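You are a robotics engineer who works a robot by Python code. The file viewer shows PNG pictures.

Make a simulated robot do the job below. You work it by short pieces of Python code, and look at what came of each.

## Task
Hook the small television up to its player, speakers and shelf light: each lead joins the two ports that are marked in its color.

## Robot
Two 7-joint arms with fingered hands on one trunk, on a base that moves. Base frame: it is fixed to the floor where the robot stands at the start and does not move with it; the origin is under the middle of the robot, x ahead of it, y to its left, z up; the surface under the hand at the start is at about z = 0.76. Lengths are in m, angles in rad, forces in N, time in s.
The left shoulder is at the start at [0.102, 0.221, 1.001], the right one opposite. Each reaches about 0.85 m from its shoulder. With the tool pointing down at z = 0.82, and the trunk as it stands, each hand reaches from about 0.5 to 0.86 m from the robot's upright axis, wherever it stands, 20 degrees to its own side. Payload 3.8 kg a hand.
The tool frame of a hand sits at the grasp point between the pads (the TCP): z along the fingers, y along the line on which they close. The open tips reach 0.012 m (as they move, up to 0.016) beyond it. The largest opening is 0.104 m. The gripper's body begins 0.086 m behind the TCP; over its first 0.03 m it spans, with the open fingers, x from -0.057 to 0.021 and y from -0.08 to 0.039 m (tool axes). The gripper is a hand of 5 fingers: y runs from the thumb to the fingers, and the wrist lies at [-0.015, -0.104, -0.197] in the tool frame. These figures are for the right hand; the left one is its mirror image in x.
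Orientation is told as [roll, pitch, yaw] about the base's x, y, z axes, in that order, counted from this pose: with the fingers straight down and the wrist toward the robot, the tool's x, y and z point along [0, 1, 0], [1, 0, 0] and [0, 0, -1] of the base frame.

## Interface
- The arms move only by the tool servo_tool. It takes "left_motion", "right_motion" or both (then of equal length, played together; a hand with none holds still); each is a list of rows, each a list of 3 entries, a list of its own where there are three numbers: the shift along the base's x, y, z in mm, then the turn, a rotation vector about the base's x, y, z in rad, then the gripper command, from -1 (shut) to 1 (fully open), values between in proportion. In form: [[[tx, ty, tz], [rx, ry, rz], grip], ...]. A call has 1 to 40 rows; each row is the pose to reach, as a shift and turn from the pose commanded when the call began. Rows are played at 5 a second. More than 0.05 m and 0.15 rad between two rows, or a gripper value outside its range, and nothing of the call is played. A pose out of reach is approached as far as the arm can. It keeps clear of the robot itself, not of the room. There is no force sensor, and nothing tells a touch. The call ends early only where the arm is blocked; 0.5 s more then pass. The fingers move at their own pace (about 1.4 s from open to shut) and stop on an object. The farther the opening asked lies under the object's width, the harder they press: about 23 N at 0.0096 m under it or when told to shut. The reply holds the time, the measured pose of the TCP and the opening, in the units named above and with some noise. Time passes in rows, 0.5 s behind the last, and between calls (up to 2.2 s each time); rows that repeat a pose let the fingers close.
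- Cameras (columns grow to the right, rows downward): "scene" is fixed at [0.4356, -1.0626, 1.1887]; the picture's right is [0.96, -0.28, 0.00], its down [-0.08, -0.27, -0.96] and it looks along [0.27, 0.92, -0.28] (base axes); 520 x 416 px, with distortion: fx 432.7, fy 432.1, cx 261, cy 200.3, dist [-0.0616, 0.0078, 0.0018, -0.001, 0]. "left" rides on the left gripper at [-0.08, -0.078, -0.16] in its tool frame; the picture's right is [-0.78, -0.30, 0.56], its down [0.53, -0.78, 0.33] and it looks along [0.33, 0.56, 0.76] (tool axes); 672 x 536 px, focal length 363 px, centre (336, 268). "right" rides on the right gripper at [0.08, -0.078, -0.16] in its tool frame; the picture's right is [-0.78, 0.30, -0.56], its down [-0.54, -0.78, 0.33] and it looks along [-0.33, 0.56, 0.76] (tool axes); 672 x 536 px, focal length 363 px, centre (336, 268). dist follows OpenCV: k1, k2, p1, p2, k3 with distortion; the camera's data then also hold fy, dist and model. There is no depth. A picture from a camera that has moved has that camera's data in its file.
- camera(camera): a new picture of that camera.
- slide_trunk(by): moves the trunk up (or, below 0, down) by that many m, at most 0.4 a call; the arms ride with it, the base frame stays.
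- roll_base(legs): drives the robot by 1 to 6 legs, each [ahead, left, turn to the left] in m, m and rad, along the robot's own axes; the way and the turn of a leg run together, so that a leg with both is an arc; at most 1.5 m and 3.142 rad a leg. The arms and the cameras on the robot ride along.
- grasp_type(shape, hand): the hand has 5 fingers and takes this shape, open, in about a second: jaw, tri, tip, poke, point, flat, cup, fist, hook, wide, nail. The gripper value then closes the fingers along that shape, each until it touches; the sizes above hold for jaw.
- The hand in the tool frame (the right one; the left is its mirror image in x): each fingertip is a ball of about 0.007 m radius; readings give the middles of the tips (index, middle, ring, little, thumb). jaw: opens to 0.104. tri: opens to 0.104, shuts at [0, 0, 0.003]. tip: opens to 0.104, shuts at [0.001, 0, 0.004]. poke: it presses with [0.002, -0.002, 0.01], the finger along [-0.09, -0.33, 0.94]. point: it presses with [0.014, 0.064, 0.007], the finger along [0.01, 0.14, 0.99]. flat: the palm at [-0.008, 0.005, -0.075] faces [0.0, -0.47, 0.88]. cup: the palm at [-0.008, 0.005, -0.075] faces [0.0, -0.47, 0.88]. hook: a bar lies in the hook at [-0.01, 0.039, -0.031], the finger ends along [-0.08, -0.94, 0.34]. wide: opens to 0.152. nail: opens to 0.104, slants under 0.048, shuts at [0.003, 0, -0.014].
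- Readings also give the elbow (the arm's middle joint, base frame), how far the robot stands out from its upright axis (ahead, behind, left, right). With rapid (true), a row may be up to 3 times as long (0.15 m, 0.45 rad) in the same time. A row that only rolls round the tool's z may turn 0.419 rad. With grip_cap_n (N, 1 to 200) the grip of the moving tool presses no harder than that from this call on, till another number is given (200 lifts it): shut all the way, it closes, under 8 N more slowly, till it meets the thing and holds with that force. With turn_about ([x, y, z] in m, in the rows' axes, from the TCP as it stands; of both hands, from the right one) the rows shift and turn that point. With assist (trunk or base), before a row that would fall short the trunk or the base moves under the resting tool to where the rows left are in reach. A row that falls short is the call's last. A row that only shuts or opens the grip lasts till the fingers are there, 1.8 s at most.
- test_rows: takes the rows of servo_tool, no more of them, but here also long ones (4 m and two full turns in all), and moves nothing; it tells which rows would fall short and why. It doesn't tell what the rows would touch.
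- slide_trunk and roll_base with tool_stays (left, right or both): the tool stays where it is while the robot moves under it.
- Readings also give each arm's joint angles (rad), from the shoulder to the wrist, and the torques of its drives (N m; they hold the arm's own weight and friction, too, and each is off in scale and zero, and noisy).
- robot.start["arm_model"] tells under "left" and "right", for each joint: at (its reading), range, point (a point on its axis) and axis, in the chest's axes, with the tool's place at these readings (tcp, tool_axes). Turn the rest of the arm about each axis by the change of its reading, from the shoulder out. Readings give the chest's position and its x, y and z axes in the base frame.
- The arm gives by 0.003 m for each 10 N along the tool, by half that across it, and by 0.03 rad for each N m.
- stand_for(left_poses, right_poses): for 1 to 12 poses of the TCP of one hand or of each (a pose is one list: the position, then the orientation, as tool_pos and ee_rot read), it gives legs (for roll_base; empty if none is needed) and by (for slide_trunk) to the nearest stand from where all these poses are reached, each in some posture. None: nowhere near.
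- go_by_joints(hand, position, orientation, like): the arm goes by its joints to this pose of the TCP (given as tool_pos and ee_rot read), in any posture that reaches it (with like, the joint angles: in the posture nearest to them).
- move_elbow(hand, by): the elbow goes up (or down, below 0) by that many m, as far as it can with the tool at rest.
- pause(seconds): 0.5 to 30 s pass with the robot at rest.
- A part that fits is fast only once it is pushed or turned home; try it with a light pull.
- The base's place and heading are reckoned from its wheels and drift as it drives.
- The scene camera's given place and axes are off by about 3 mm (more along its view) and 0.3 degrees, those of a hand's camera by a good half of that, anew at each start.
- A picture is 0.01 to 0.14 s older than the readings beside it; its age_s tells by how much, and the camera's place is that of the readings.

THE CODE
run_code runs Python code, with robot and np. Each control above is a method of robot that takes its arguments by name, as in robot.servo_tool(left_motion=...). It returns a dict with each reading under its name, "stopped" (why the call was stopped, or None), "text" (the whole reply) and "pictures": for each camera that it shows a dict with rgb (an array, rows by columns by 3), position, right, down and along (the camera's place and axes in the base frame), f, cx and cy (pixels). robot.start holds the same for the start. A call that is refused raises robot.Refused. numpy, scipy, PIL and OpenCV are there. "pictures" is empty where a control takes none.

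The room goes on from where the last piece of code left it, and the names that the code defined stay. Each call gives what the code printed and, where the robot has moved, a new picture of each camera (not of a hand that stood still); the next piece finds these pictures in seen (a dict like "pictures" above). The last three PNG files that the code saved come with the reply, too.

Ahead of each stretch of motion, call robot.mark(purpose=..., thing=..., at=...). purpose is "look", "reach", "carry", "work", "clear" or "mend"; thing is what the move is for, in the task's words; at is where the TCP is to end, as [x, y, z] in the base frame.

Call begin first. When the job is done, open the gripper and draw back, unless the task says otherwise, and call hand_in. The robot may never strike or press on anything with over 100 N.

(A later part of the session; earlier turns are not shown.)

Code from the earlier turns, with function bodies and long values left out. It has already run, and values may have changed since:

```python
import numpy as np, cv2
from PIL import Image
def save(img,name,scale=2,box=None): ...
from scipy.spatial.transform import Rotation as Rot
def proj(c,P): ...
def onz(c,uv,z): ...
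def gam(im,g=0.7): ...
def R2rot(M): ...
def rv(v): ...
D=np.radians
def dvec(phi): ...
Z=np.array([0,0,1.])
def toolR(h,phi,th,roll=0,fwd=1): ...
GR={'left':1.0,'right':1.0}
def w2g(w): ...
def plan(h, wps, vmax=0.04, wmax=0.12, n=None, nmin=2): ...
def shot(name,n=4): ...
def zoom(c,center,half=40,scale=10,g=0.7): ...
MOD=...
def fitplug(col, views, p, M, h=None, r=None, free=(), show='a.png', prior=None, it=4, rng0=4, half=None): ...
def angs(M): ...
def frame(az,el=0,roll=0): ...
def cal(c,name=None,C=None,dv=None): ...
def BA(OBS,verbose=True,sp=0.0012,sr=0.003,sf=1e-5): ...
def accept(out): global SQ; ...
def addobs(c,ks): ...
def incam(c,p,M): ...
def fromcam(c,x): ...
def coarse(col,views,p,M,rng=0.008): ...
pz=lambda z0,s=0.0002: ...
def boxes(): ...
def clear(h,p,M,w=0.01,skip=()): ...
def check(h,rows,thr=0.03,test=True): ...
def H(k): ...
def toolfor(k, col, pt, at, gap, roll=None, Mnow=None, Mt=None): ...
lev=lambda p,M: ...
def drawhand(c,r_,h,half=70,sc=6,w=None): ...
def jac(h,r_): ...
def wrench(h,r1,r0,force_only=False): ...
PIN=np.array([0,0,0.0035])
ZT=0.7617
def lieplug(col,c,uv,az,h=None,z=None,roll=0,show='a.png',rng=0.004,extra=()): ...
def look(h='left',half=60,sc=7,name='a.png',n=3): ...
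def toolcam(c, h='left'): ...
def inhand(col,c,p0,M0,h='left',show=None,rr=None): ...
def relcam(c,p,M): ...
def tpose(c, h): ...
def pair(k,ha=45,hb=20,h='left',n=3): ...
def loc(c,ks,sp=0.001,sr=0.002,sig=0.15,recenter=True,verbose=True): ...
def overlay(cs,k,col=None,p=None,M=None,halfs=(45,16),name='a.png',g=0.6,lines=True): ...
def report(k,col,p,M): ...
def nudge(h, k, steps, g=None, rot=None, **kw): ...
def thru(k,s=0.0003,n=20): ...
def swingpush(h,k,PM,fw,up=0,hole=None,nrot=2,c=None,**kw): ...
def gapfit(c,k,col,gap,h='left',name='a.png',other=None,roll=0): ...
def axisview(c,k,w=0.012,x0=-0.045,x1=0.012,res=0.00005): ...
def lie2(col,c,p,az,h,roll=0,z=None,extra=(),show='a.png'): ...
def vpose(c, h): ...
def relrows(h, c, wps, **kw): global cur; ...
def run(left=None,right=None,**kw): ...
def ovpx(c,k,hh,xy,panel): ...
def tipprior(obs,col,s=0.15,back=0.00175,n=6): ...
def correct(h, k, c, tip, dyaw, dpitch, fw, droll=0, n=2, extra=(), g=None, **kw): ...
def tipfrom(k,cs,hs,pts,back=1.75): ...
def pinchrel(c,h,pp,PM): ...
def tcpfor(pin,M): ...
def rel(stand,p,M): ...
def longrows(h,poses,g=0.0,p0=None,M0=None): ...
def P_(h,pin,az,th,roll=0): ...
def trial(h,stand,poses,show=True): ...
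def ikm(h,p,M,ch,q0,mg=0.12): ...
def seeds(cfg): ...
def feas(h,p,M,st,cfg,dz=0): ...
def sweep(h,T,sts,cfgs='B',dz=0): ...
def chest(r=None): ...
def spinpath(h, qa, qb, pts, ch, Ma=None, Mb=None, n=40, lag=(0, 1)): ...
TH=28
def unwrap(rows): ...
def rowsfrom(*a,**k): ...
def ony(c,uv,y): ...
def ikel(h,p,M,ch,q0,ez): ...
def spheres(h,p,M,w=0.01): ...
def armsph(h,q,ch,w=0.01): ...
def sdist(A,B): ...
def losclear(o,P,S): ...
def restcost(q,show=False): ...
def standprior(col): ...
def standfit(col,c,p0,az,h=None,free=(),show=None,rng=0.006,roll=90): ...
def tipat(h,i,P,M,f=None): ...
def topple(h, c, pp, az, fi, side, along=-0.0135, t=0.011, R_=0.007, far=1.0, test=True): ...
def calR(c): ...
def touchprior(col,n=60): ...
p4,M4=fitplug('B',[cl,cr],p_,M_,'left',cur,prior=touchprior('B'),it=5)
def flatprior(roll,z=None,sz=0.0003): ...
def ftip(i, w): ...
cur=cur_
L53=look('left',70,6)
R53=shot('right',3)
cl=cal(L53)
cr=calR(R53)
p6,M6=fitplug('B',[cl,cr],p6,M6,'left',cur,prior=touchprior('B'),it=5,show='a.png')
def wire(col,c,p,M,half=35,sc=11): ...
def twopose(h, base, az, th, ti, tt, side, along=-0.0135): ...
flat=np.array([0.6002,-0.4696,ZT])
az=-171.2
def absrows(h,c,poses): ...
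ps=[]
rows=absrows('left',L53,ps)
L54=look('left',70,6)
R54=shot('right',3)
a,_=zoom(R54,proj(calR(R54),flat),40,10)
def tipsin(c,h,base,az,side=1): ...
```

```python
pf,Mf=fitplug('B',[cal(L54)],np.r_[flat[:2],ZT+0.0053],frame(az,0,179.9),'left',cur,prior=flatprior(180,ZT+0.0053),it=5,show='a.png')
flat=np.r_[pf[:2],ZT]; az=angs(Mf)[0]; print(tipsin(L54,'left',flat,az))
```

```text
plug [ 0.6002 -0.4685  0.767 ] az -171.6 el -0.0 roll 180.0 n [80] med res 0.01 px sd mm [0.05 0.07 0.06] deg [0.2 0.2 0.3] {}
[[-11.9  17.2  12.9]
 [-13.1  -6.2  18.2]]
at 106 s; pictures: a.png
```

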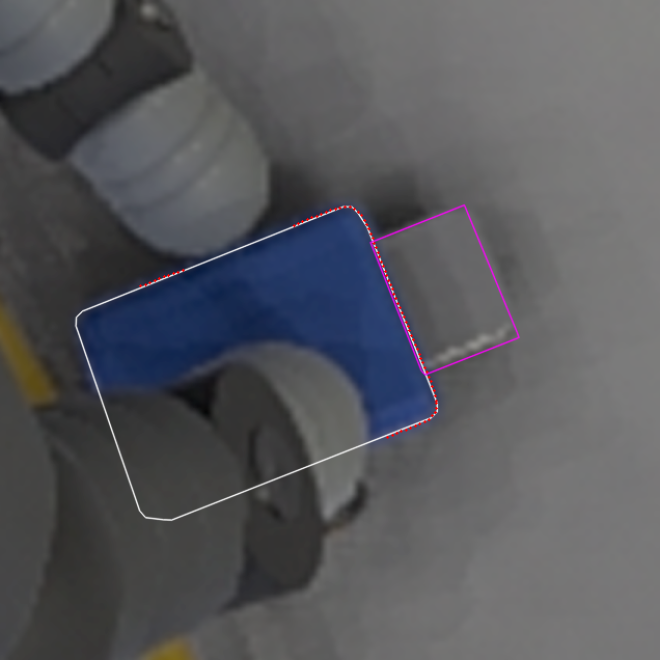

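```python
ps=[]
for th,ti,tt,w in[(21,(17.3,12.3),(-13.5,19),0.0165),(23,(17.3,11.3),(-20,17),0.023),(25.5,(17.3,10.2),(-20.6,12.8),0.023),(28,(17.3,9.4),(-20.7,9.2),0.023)]:
    p,M,w_,ro=twopose('left',flat,az,th,ti,tt,+1,along=-0.014); ps.append((p,M,w2g(w))); print(round(w_,4),round(ro,1))
rows=absrows('left',L54,ps); check('left',rows)
robot.mark(purpose='reach',thing='blue lead, first plug',at=[float(x) for x in ps[-1][0]])
pre=cur; run(left=rows); L55=look('left',70,6); R55=shot('right',3)
a,_=zoom(R55,proj(calR(R55),flat),40,10); Image.fromarray(a).save('b.png'); print(cur['left_fingertips'])
print(tipsin(L55,'left',flat,az))
```

```text
0.0158 -10.3
0.022 -7.0
0.0223 -2.2
0.0223 2.0
4 rows; clearance {'table': (0.0003, 'part', 0, 'row', 3)}
['every row is in reach']
t 107.4 stopped None
left [ 0.6173 -0.4661  0.773 ] [-0.489 -0.034 -1.426] w 0.0211 q [ 1.76  0.01 -1.46  0.63 -0.93  1.37  2.39] tau [16.64 -1.43  5.51  1.03  0.86  0.08 -0.03]
["left joints allow a turn about the tool's z of: [0.0, -0.349]"]
 meas-cmd [ 0.6  1.6 -1.   3.   2.6  4. ]
[[0.0002, 0.0177, 0.004], [0.0087, -0.0037, -0.0472], [0.0251, -0.0074, -0.0545], [0.0368, -0.0075, -0.0618], [-0.0006, -0.0188, 0.002]]
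[[-15.4  17.4   9.1]
 [-15.7 -19.2   9.9]]
at 108 s; pictures: scene, left, a.png, b.png
```

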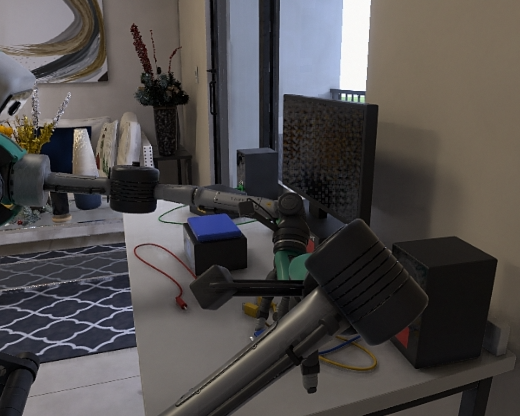

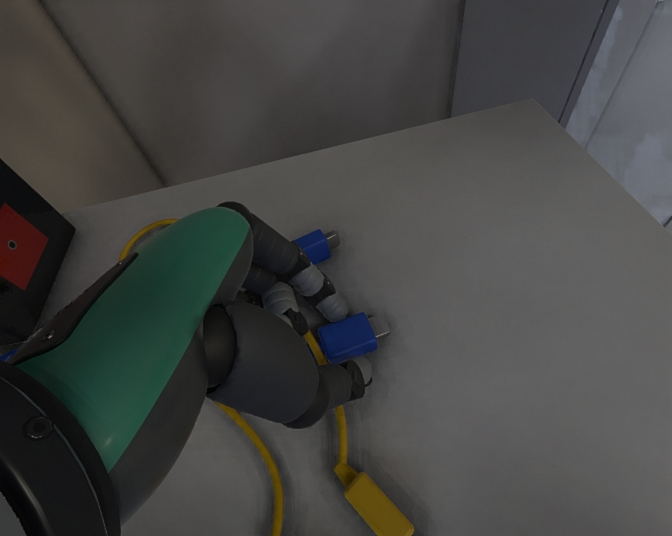

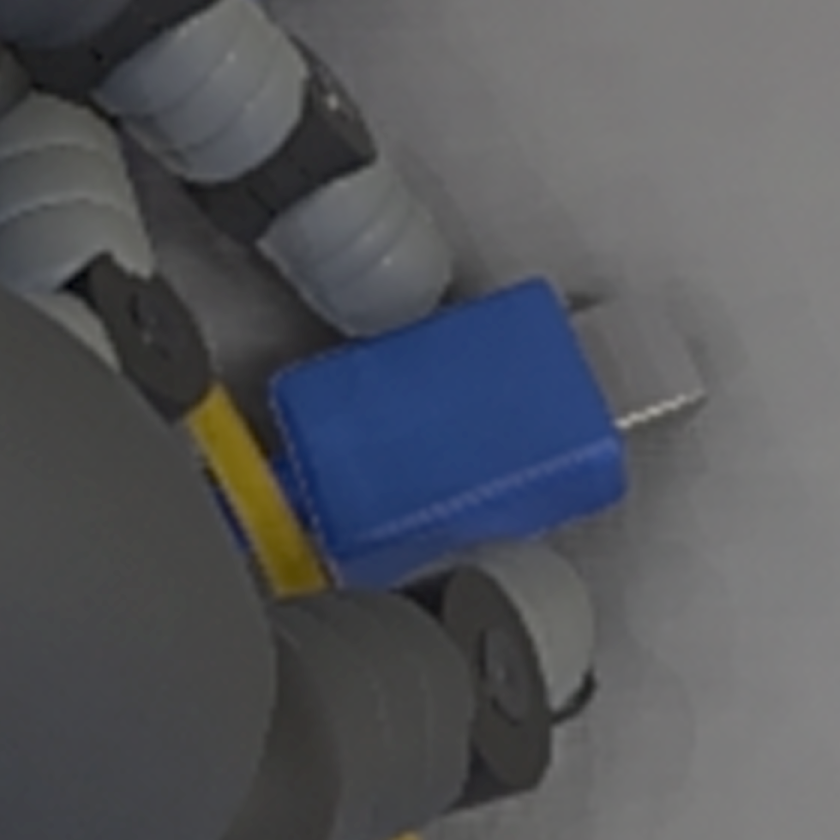

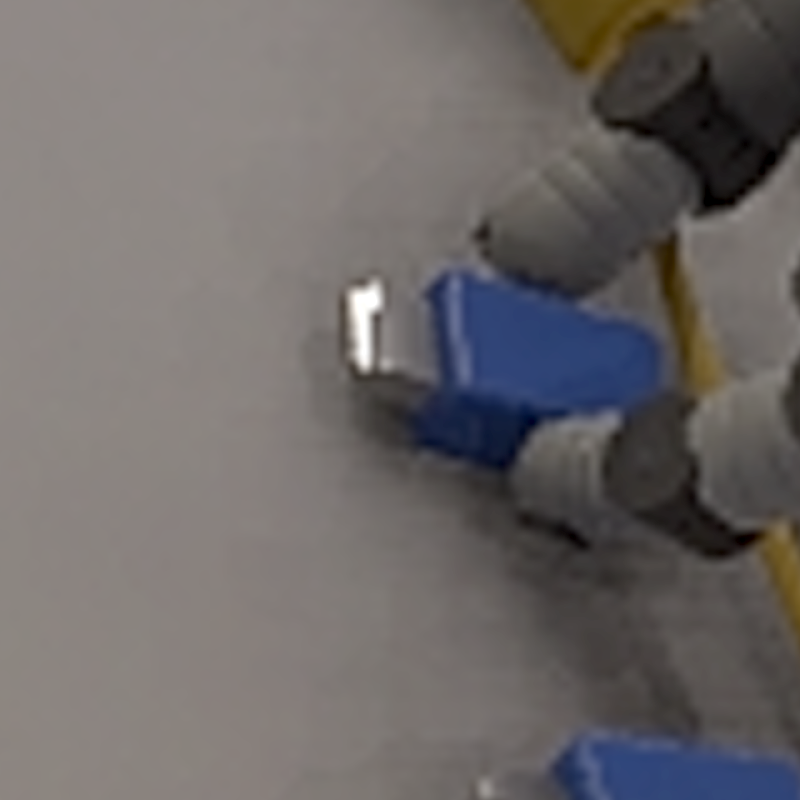

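```python
d=dvec(az); u=dvec(az+90); w_=[float(a) for a in d*D(1.0)]
t_=[float(a) for a in u*0.3-Z*1.4]
rows=[[t_,w_,GR['left']],[t_,w_,w2g(0.017)],[t_,w_,-1]]
pre=cur; run(left=rows,grip_cap_n=10); L56=look('left',70,6); R56=shot('right',3)
a,_=zoom(R56,proj(calR(R56),flat),40,10); Image.fromarray(a).save('b.png'); print(cur['left_fingertips'])
print(tipsin(L56,'left',flat,az),wrench('left',cur,pre,True))
```

```text
t 109.0 stopped None
left [ 0.6159 -0.4663  0.7729] [-0.491 -0.051 -1.426] w 0.0169 q [ 1.75  0.02 -1.46  0.65 -0.92  1.35  2.38] tau [16.42 -1.93  4.29  0.76  0.64 -0.16 -0.04]
["left joints allow a turn about the tool's z of: [0.0, -0.349]"]
 meas-cmd [-0.8  1.7  0.3  3.2  4.7  3.9]
[[0.0002, 0.0136, 0.0041], [0.0096, -0.0032, -0.0529], [0.0252, -0.0068, -0.0612], [0.0352, -0.0063, -0.0673], [-0.0018, -0.0166, 0.0034]]
[[-13.4  14.1   7.9]
 [-12.1 -16.2   7.9]] [-0.5153  1.0173  2.1893]
at 109 s; pictures: scene, left, a.png, b.png
```

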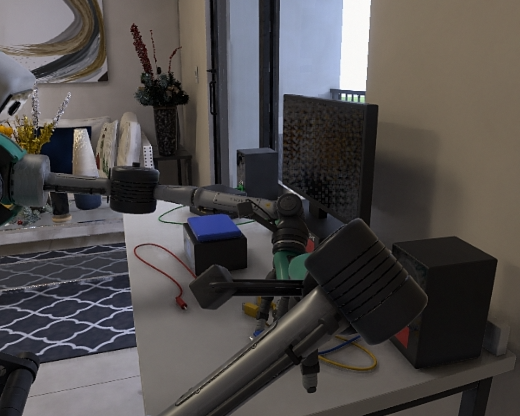

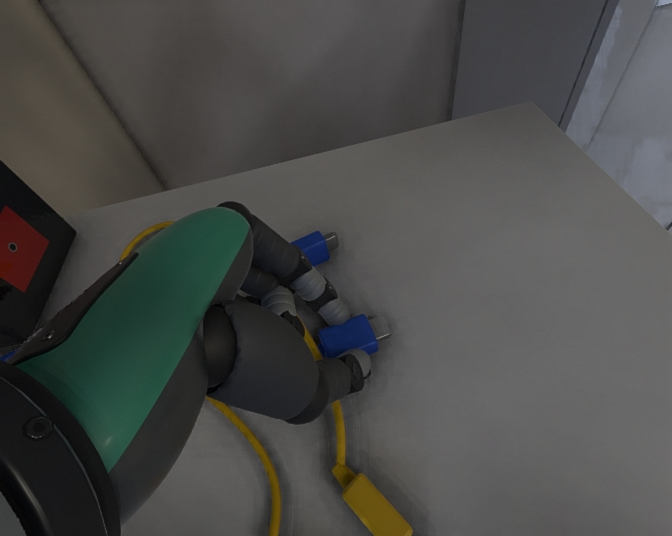

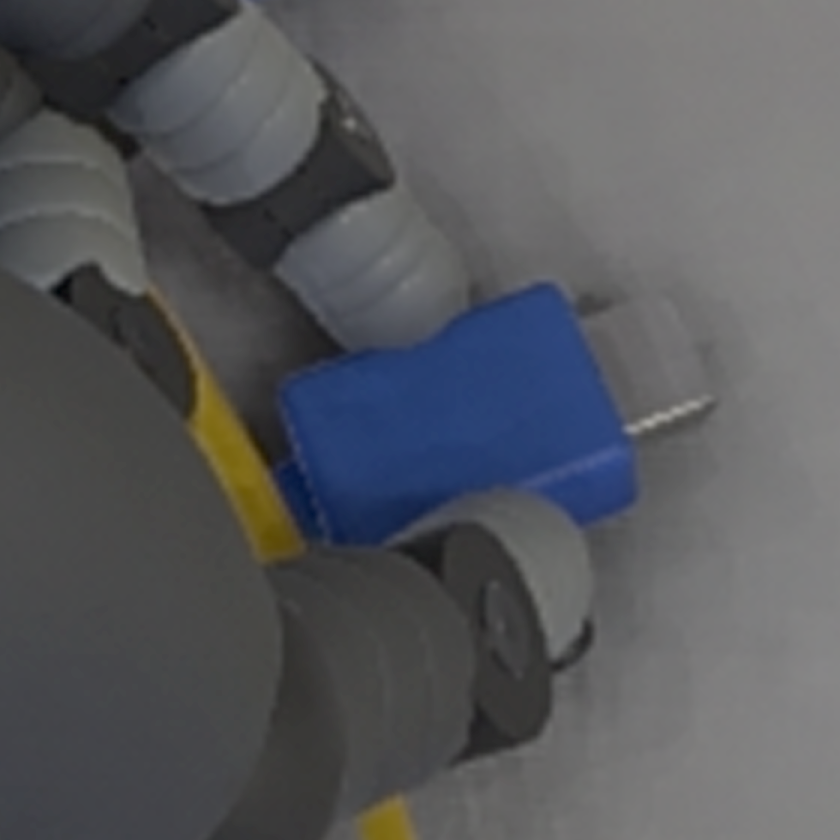

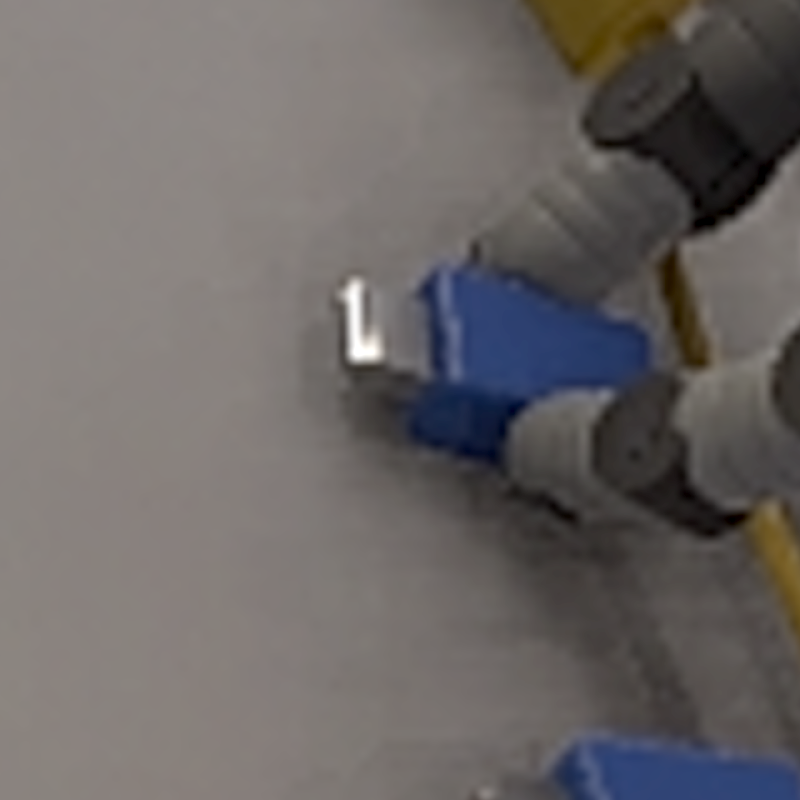

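```python
pf,Mf=fitplug('B',[cal(L56)],np.r_[flat[:2],ZT+0.0053],frame(az,0,179.9),'left',cur,prior=flatprior(180,ZT+0.0053),it=5,show='a.png')
Mf=Mf@rv([np.pi,0,0])
pt,Mt=tpose(L56,'left'); PT=Mt.T@(pf-pt); MT=Mt.T@Mf; print(PT*1000,MT.round(3))
REF=L56
Mh=toolR('left',-178,TH,-2.5)
tg=np.array([0.505,-0.462,0.795])
rows=plan('left',[(pt+[-0.006,-0.001,0.009],None,None),(pt+[-0.04,-0.003,0.017],None,None),(tg,Mh,None)],vmax=0.018); check('left',rows)
robot.mark(purpose='carry',thing='blue lead, first plug, to the shelf light',at=[0.517,-0.129,0.803])
run(left=rows); L57=look('left',70,6,'b.png'); R57=shot('right',3); save(gam(R57['rgb'],0.6),'c.png',3,(100,60,440,420))
```

```text
plug [ 0.5984 -0.4675  0.767 ] az -170.0 el -0.0 roll 180.0 n [136] med res 0.01 px sd mm [0.04 0.08 0.06] deg [0.2 0.2 0.3] {}
[-12.2196  -1.7542  12.7669] [[-0.881  0.052 -0.471]
 [ 0.031  0.998  0.053]
 [ 0.473  0.032 -0.881]]
9 rows; clearance {'table': (0.0058, 'part', 0, 'row', 0)}
['every row is in reach']
t 111.4 stopped None
left [ 0.5038 -0.462   0.7952] [-0.487  0.041 -1.53 ] w 0.0177 q [ 1.78  0.3  -1.49  1.36 -1.02  1.23  2.73] tau [14.95 -1.29  8.42  0.21  0.82 -0.24 -0.04]
["left joints allow a turn about the tool's z of: [1.047, -0.175]"]
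 meas-cmd [-2.   1.7  0.5  1.1  2.2 10.1]
at 111 s; pictures: scene, left, a.png, b.png, c.png
```

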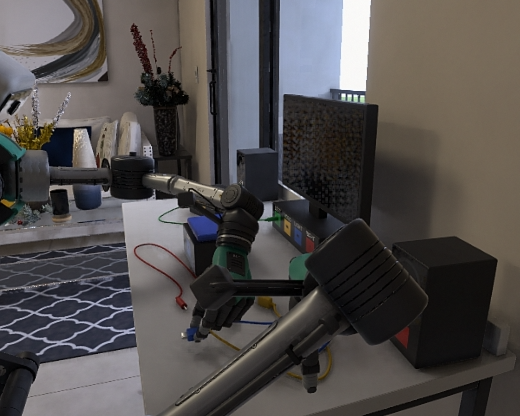

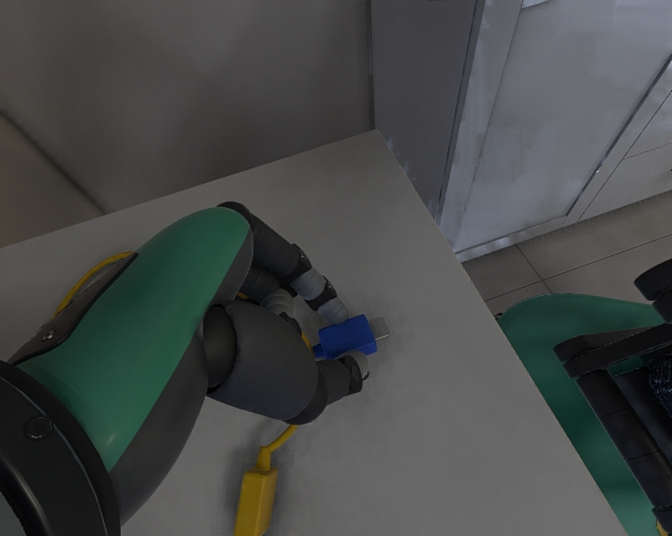

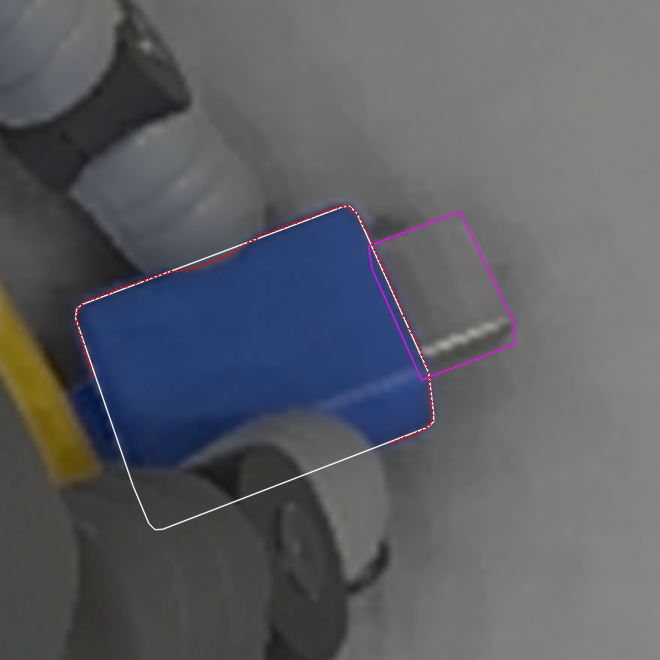

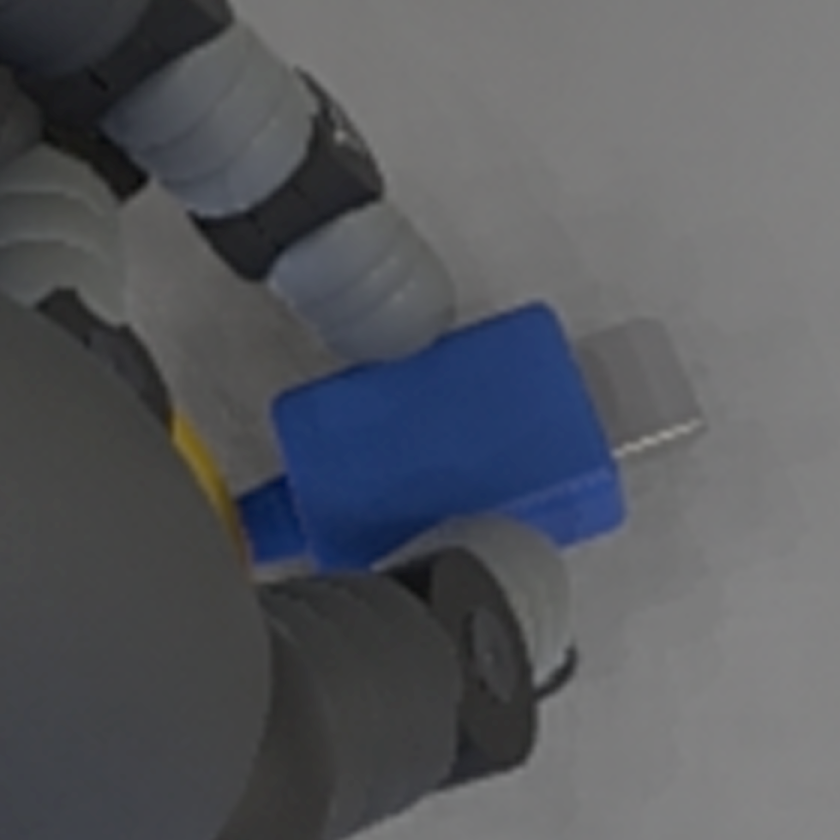

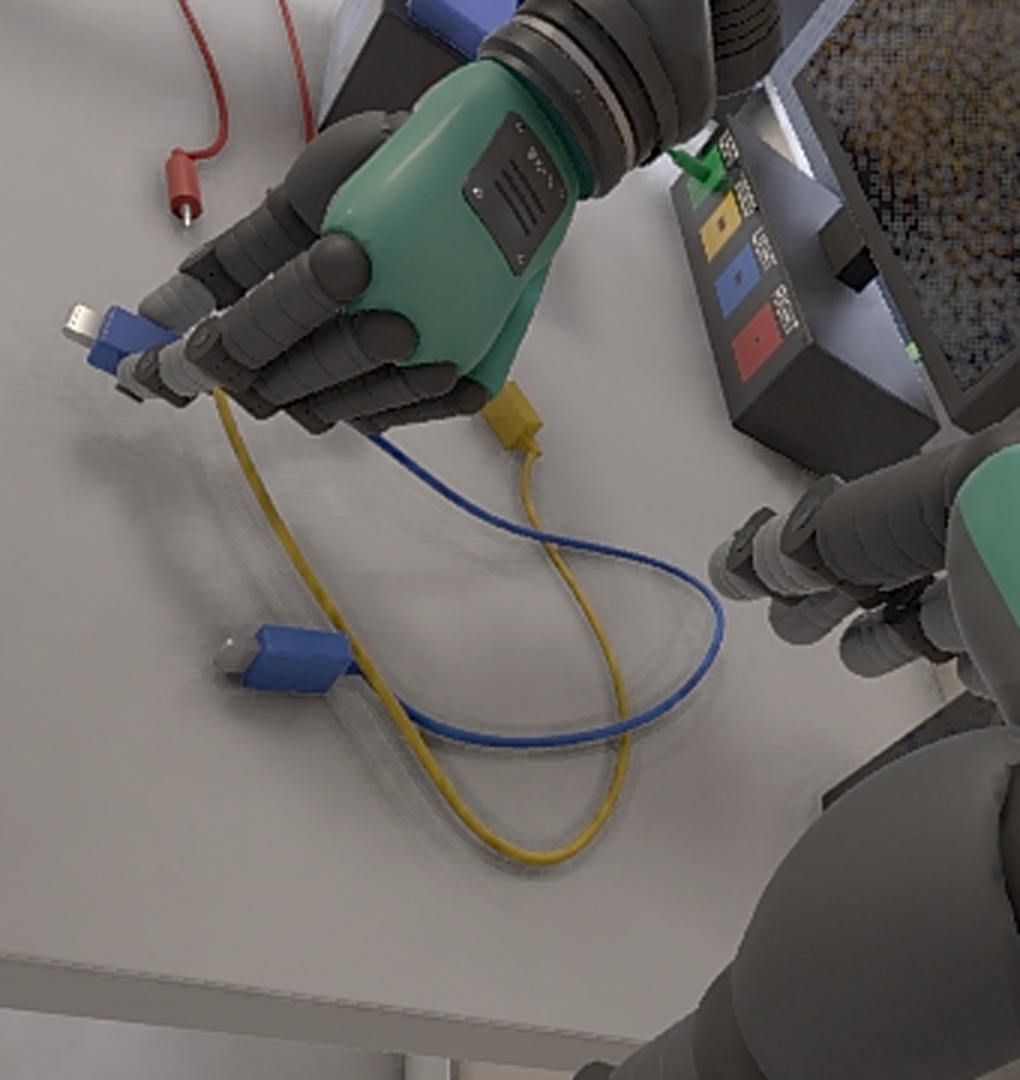

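```python
S57=shot('scene',6); a,_=zoom(S57,(235,325),65,11,0.6); Image.fromarray(a).save('a.png')
save(gam(L57['rgb'],0.6),'b.png',2)
pt,Mt=tpose(L57,'left'); p7,M7=fitplug('B',[cal(L57)],pt+Mt@PT,Mt@MT,'left',cur,show=None); print(Mt.T@(p7-pt)*1000, np.degrees(Rot.from_matrix(MT.T@Mt.T@M7).as_rotvec()))
print(onz(cal(L57),(256,510),ZT+0.012),onz(cal(L57),(263,450),ZT+0.01))
```

```text
plug [ 0.4873 -0.4599  0.7882] az -177.4 el 0.1 roll -2.4 n [127] med res 0.11 px sd mm [0.07 0.28 0.7 ] deg [3.5 1.2 0.5] {}
[-11.4271  -1.538   13.389 ] [ 2.8747 -0.3083 -1.4357]
[ 0.566  -0.3969  0.7737] [ 0.5591 -0.4218  0.7717]
at 111 s; pictures: a.png, b.png
```

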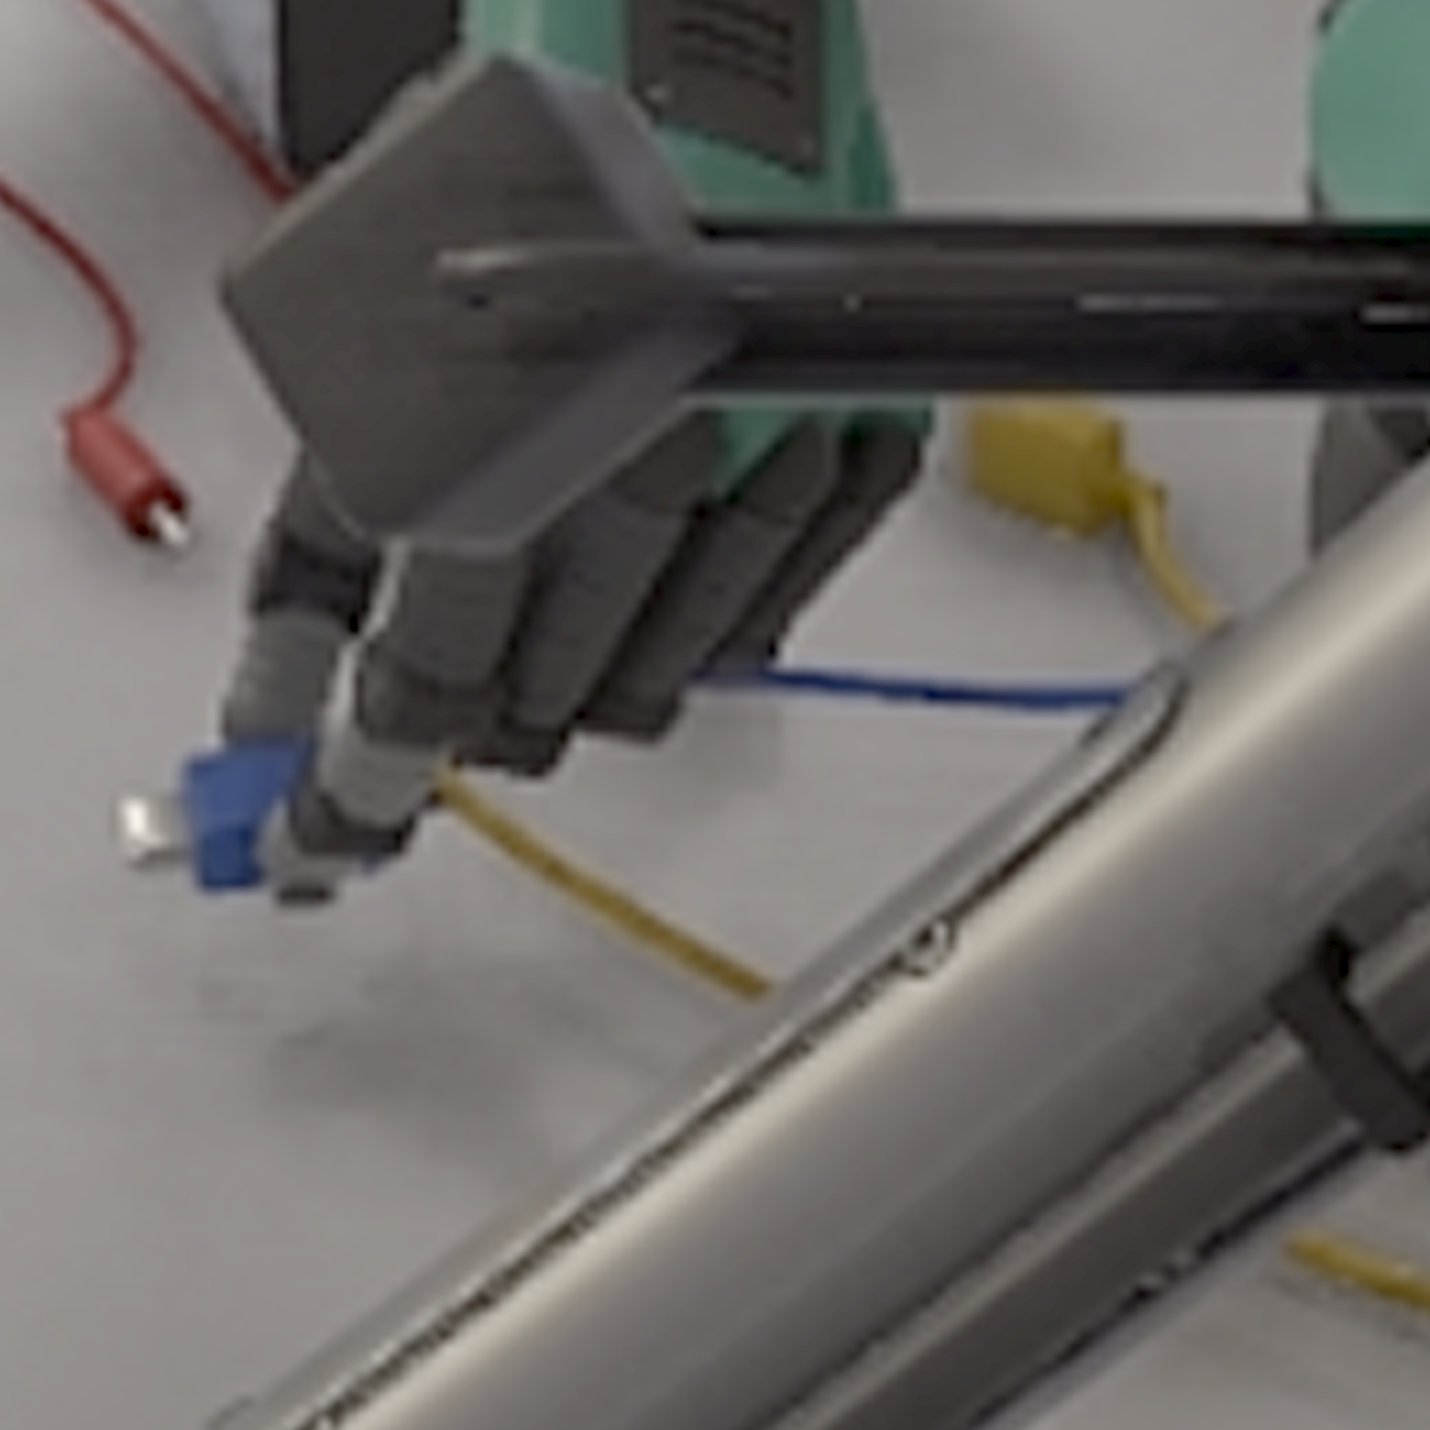

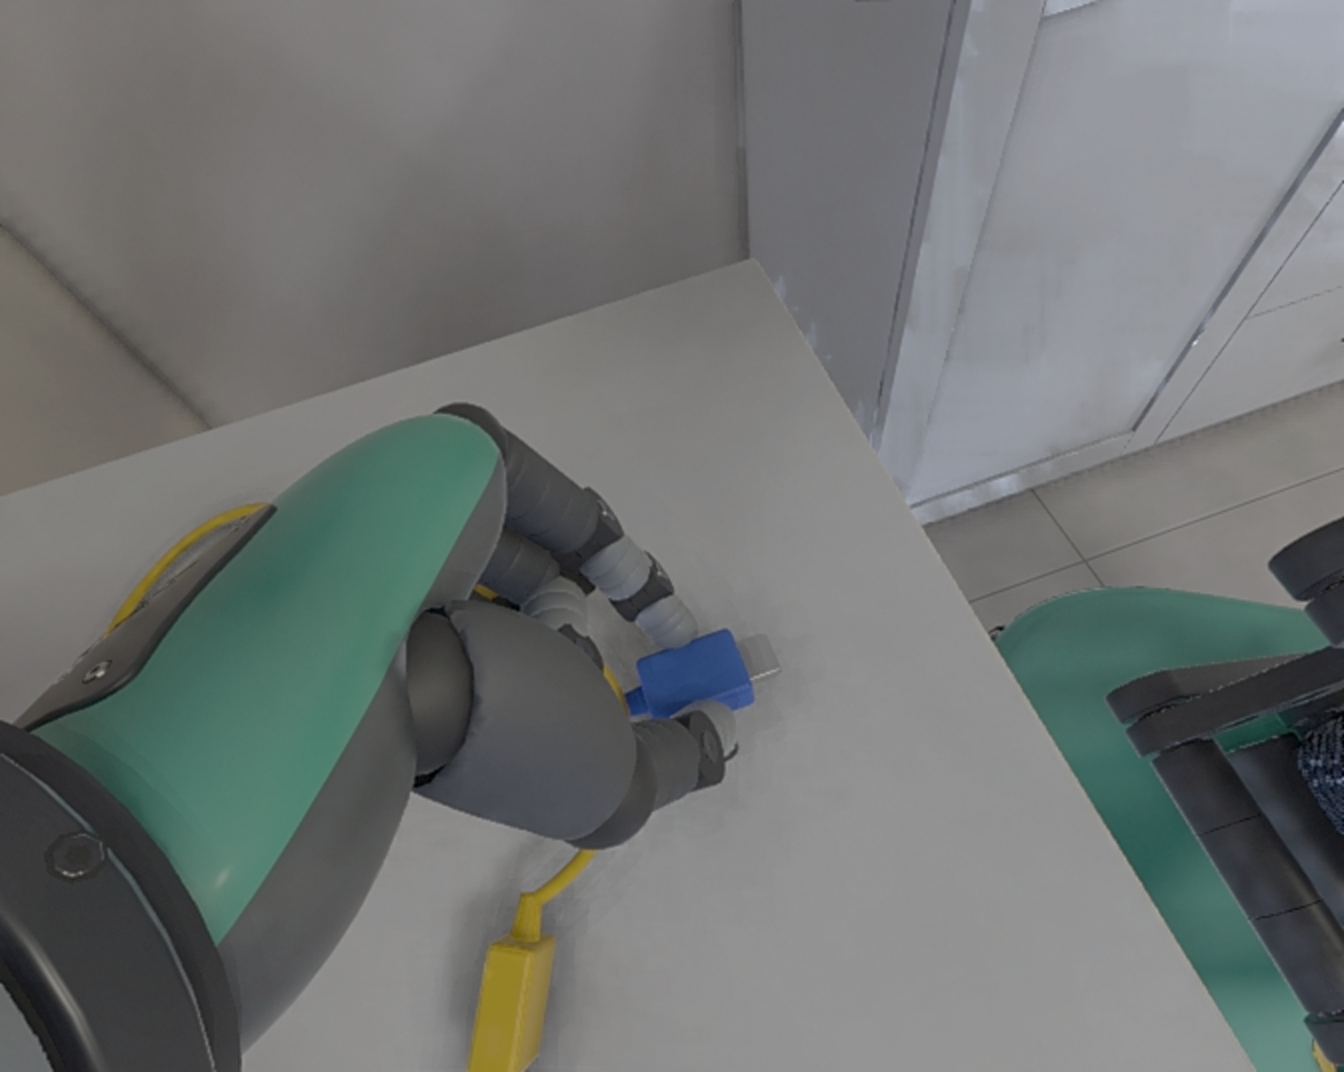

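```python
def pinpose(h,pin,az,th,roll=-2.5):
    M=toolR(h,az,th,roll); return np.array(pin)-M@PIN,M
pt,Mt=tpose(L57,'left'); pin0=pt+Mt@PIN; print(pin0)
w1=[pinpose('left',(0.500,-0.461,ZT+0.0235),180,8)+(None,),pinpose('left',(0.499,-0.461,ZT+0.0175),179,-4)+(None,),pinpose('left',(0.498,-0.461,ZT+0.0105),179,-7)+(None,)]
w2=[pinpose('left',(0.493,-0.460,ZT+0.022),178,15)+(None,),pinpose('left',(0.48,-0.457,ZT+0.027),175,33)+(None,),pinpose('left',(0.425,-0.43,ZT+0.027),162,33)+(None,)]
def tplan(h,c,wps,**kw):
    global cur
    keep=cur; p,M=tpose(c,h); cur=dict(cur); cur[h+'_tool_pos']=p; cur[h+'_ee_rot']=R2rot(M)
    try: return unwrap(plan(h,wps,**kw))
    finally: cur=keep
rows=tplan('left',L57,w1+w2,vmax=0.02); check('left',rows)
q=np.array(cur['left_joint angles'])
for p,M,_ in w1+w2:
    q,e=ikm('left',p,M,chest(),q,0.02); print(q.round(2),round(e,4))
```

```text
[ 0.5021 -0.461   0.7915]
17 rows; clearance {'table': (0.0033, 'part', 6, 'row', 6)}
['every row is in reach']
[ 1.92  0.39 -1.63  1.65 -1.21  0.99  2.77] 0.0
[ 2.03  0.42 -1.75  1.81 -1.39  0.82  2.86] 0.0
[ 2.07  0.42 -1.81  1.85 -1.46  0.76  2.91] 0.0
[ 1.99  0.35 -1.74  1.55 -0.96  0.99  2.64] 0.0
[ 1.92  0.24 -1.74  1.3  -0.7   1.24  2.54] 0.0
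[ 1.99  0.29 -1.81  1.49 -0.65  1.28  2.43] 0.0
at 111 s; pictures: scene
```

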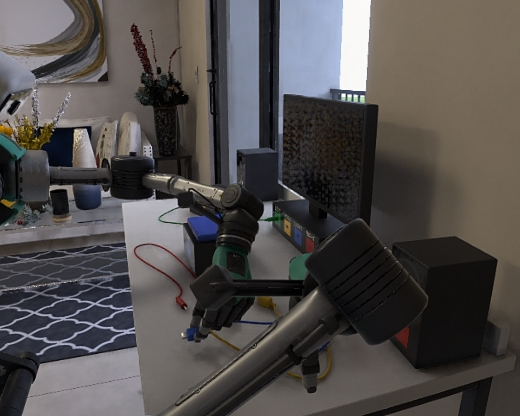

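```python
robot.mark(purpose='mend',thing='blue plug, to free the yellow cord caught behind it',at=[float(x) for x in w1[-1][0]])
rows=tplan('left',L57,w1,vmax=0.006,wmax=0.11); print(len(rows))
pre=cur; run(left=rows); L58=look('left',70,6,'a.png'); R58=shot('right',3); save(gam(R58['rgb'],0.6),'c.png',3,(100,60,440,420))
print(wrench('left',cur,pre,True))
```

```text
9
t 113.9 stopped None
left [ 0.4989 -0.4626  0.7768] [ 0.119  0.046 -1.589] w 0.0177 q [ 1.92  0.44 -1.65  1.85 -1.57  0.89  2.92] tau [12.87 -0.85  8.19 -0.08  0.12 -0.67  0.  ]
["left joints allow a turn about the tool's z of: [5.934, 0.0]"]
 meas-cmd [-0.7  1.3  1.  -3.   6.4  6.6]
[-3.2068  3.5419  3.8846]
at 114 s; pictures: scene, left, a.png, c.png
```

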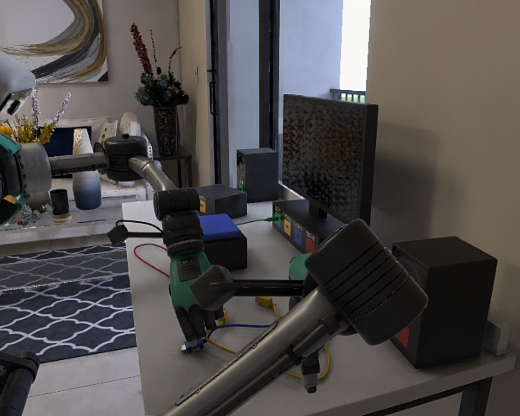

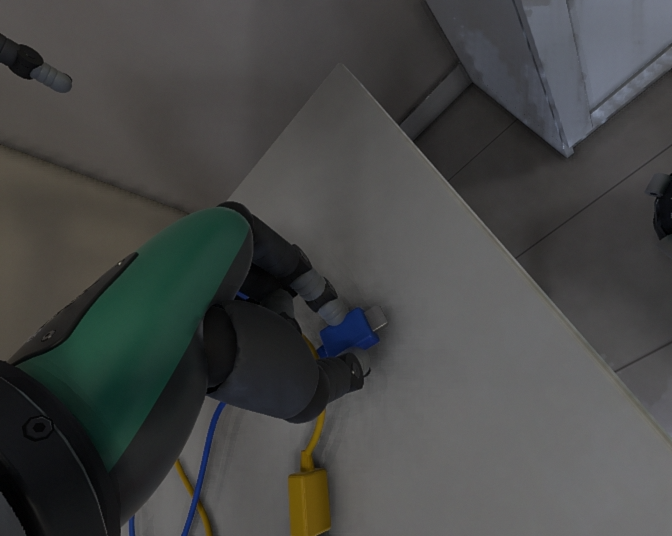

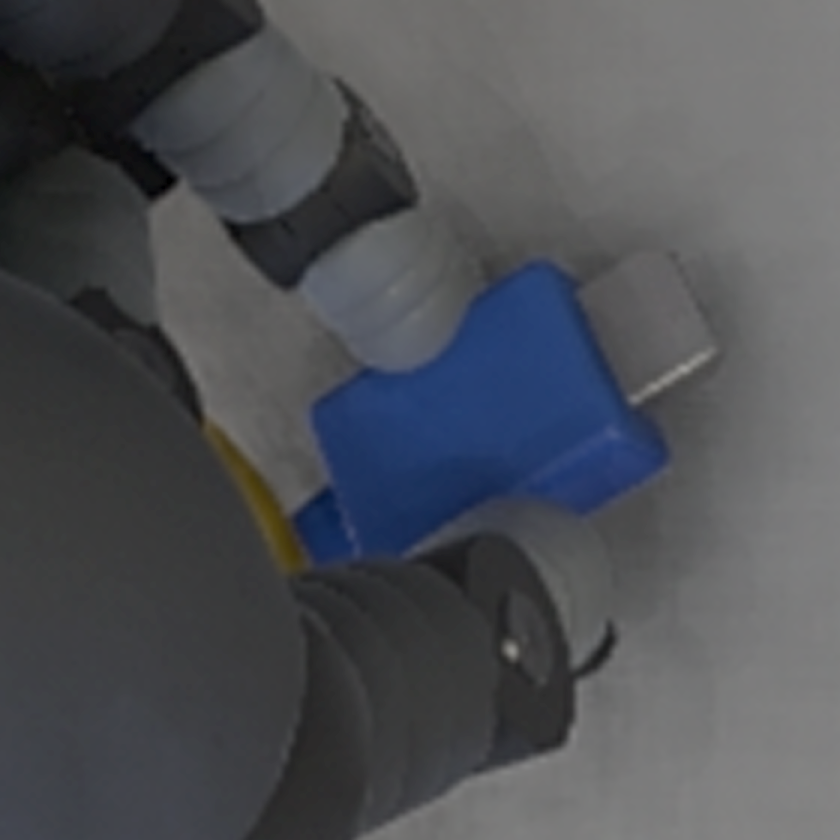

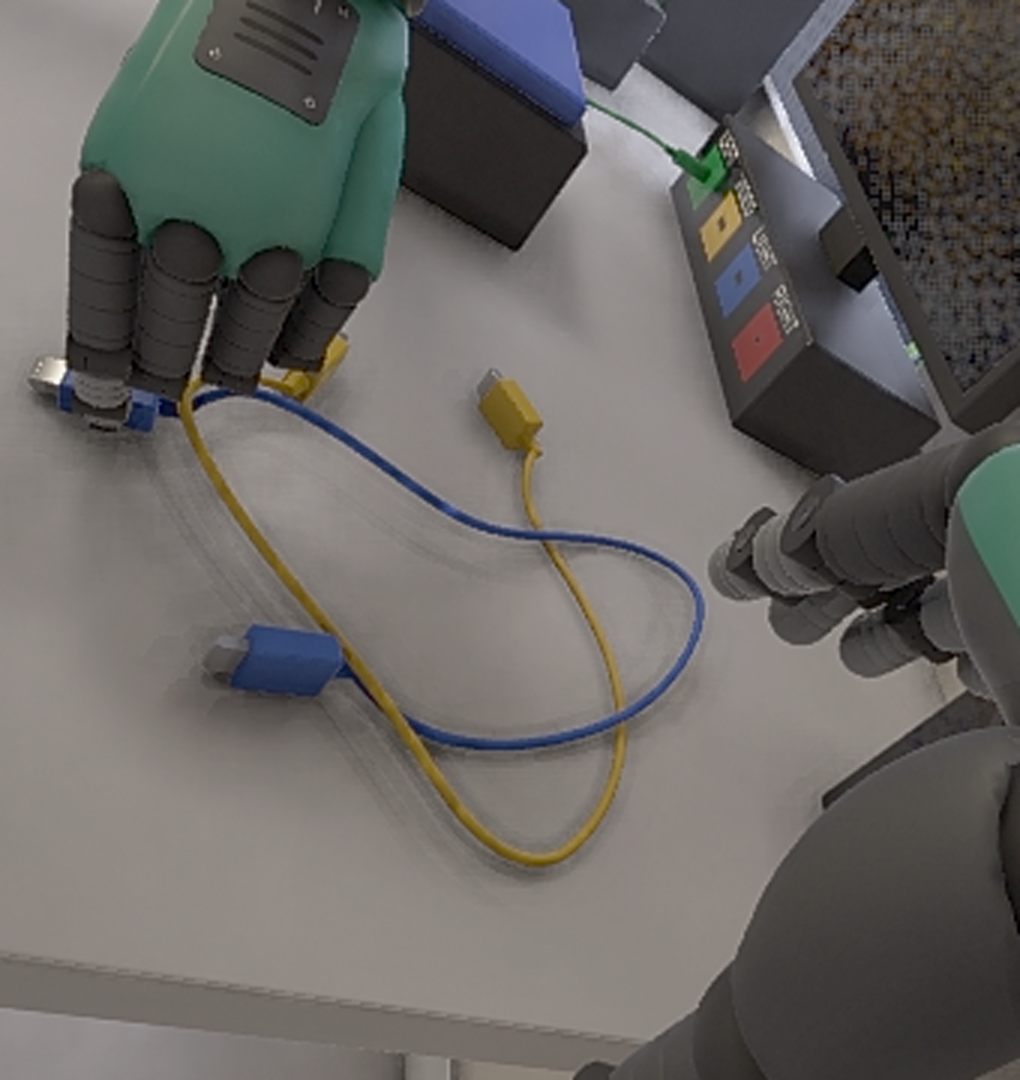

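```python
cl=cal(L58); pt,Mt=tpose(L58,'left'); M_=frame(180,-8,0); p_=coarse('B',[cl],pt+Mt@PIN+M_@[0.014,0,-0.003],M_,0.006)
p8,M8=fitplug('B',[cl],p_,M_,'left',cur,prior=touchprior('B',10),it=6,show='a.png')
f=np.array(cur['left_fingertips'])[[0,4]]; print(((pt+f@Mt.T-p8)@M8*1000).round(1), f, 'heights',((pt+f@Mt.T)[:,2]-ZT)*1000)
Image.fromarray(np.hstack([wire('B',cl,p8,M8,45,9),wire('B',calR(R58),p8,M8,25,16)])).save('b.png')
S58=shot('scene',6); a,_=zoom(S58,(215,335),45,14,0.6); Image.fromarray(a).save('c.png')
```

```text
plug [ 0.4846 -0.4604  0.7673] az -176.4 el -14.4 roll -4.6 n [89] med res 0.07 px sd mm [0.32 0.18 0.49] deg [3.8 1.5 1. ] {}
[[-11.5  15.2   2.8]
 [-14.8 -14.6   1.5]] [[-0.0012  0.0144  0.0026]
 [-0.0007 -0.0156  0.0022]] heights [ 9.9427 11.7881]
at 114 s; pictures: a.png, b.png, c.png
```

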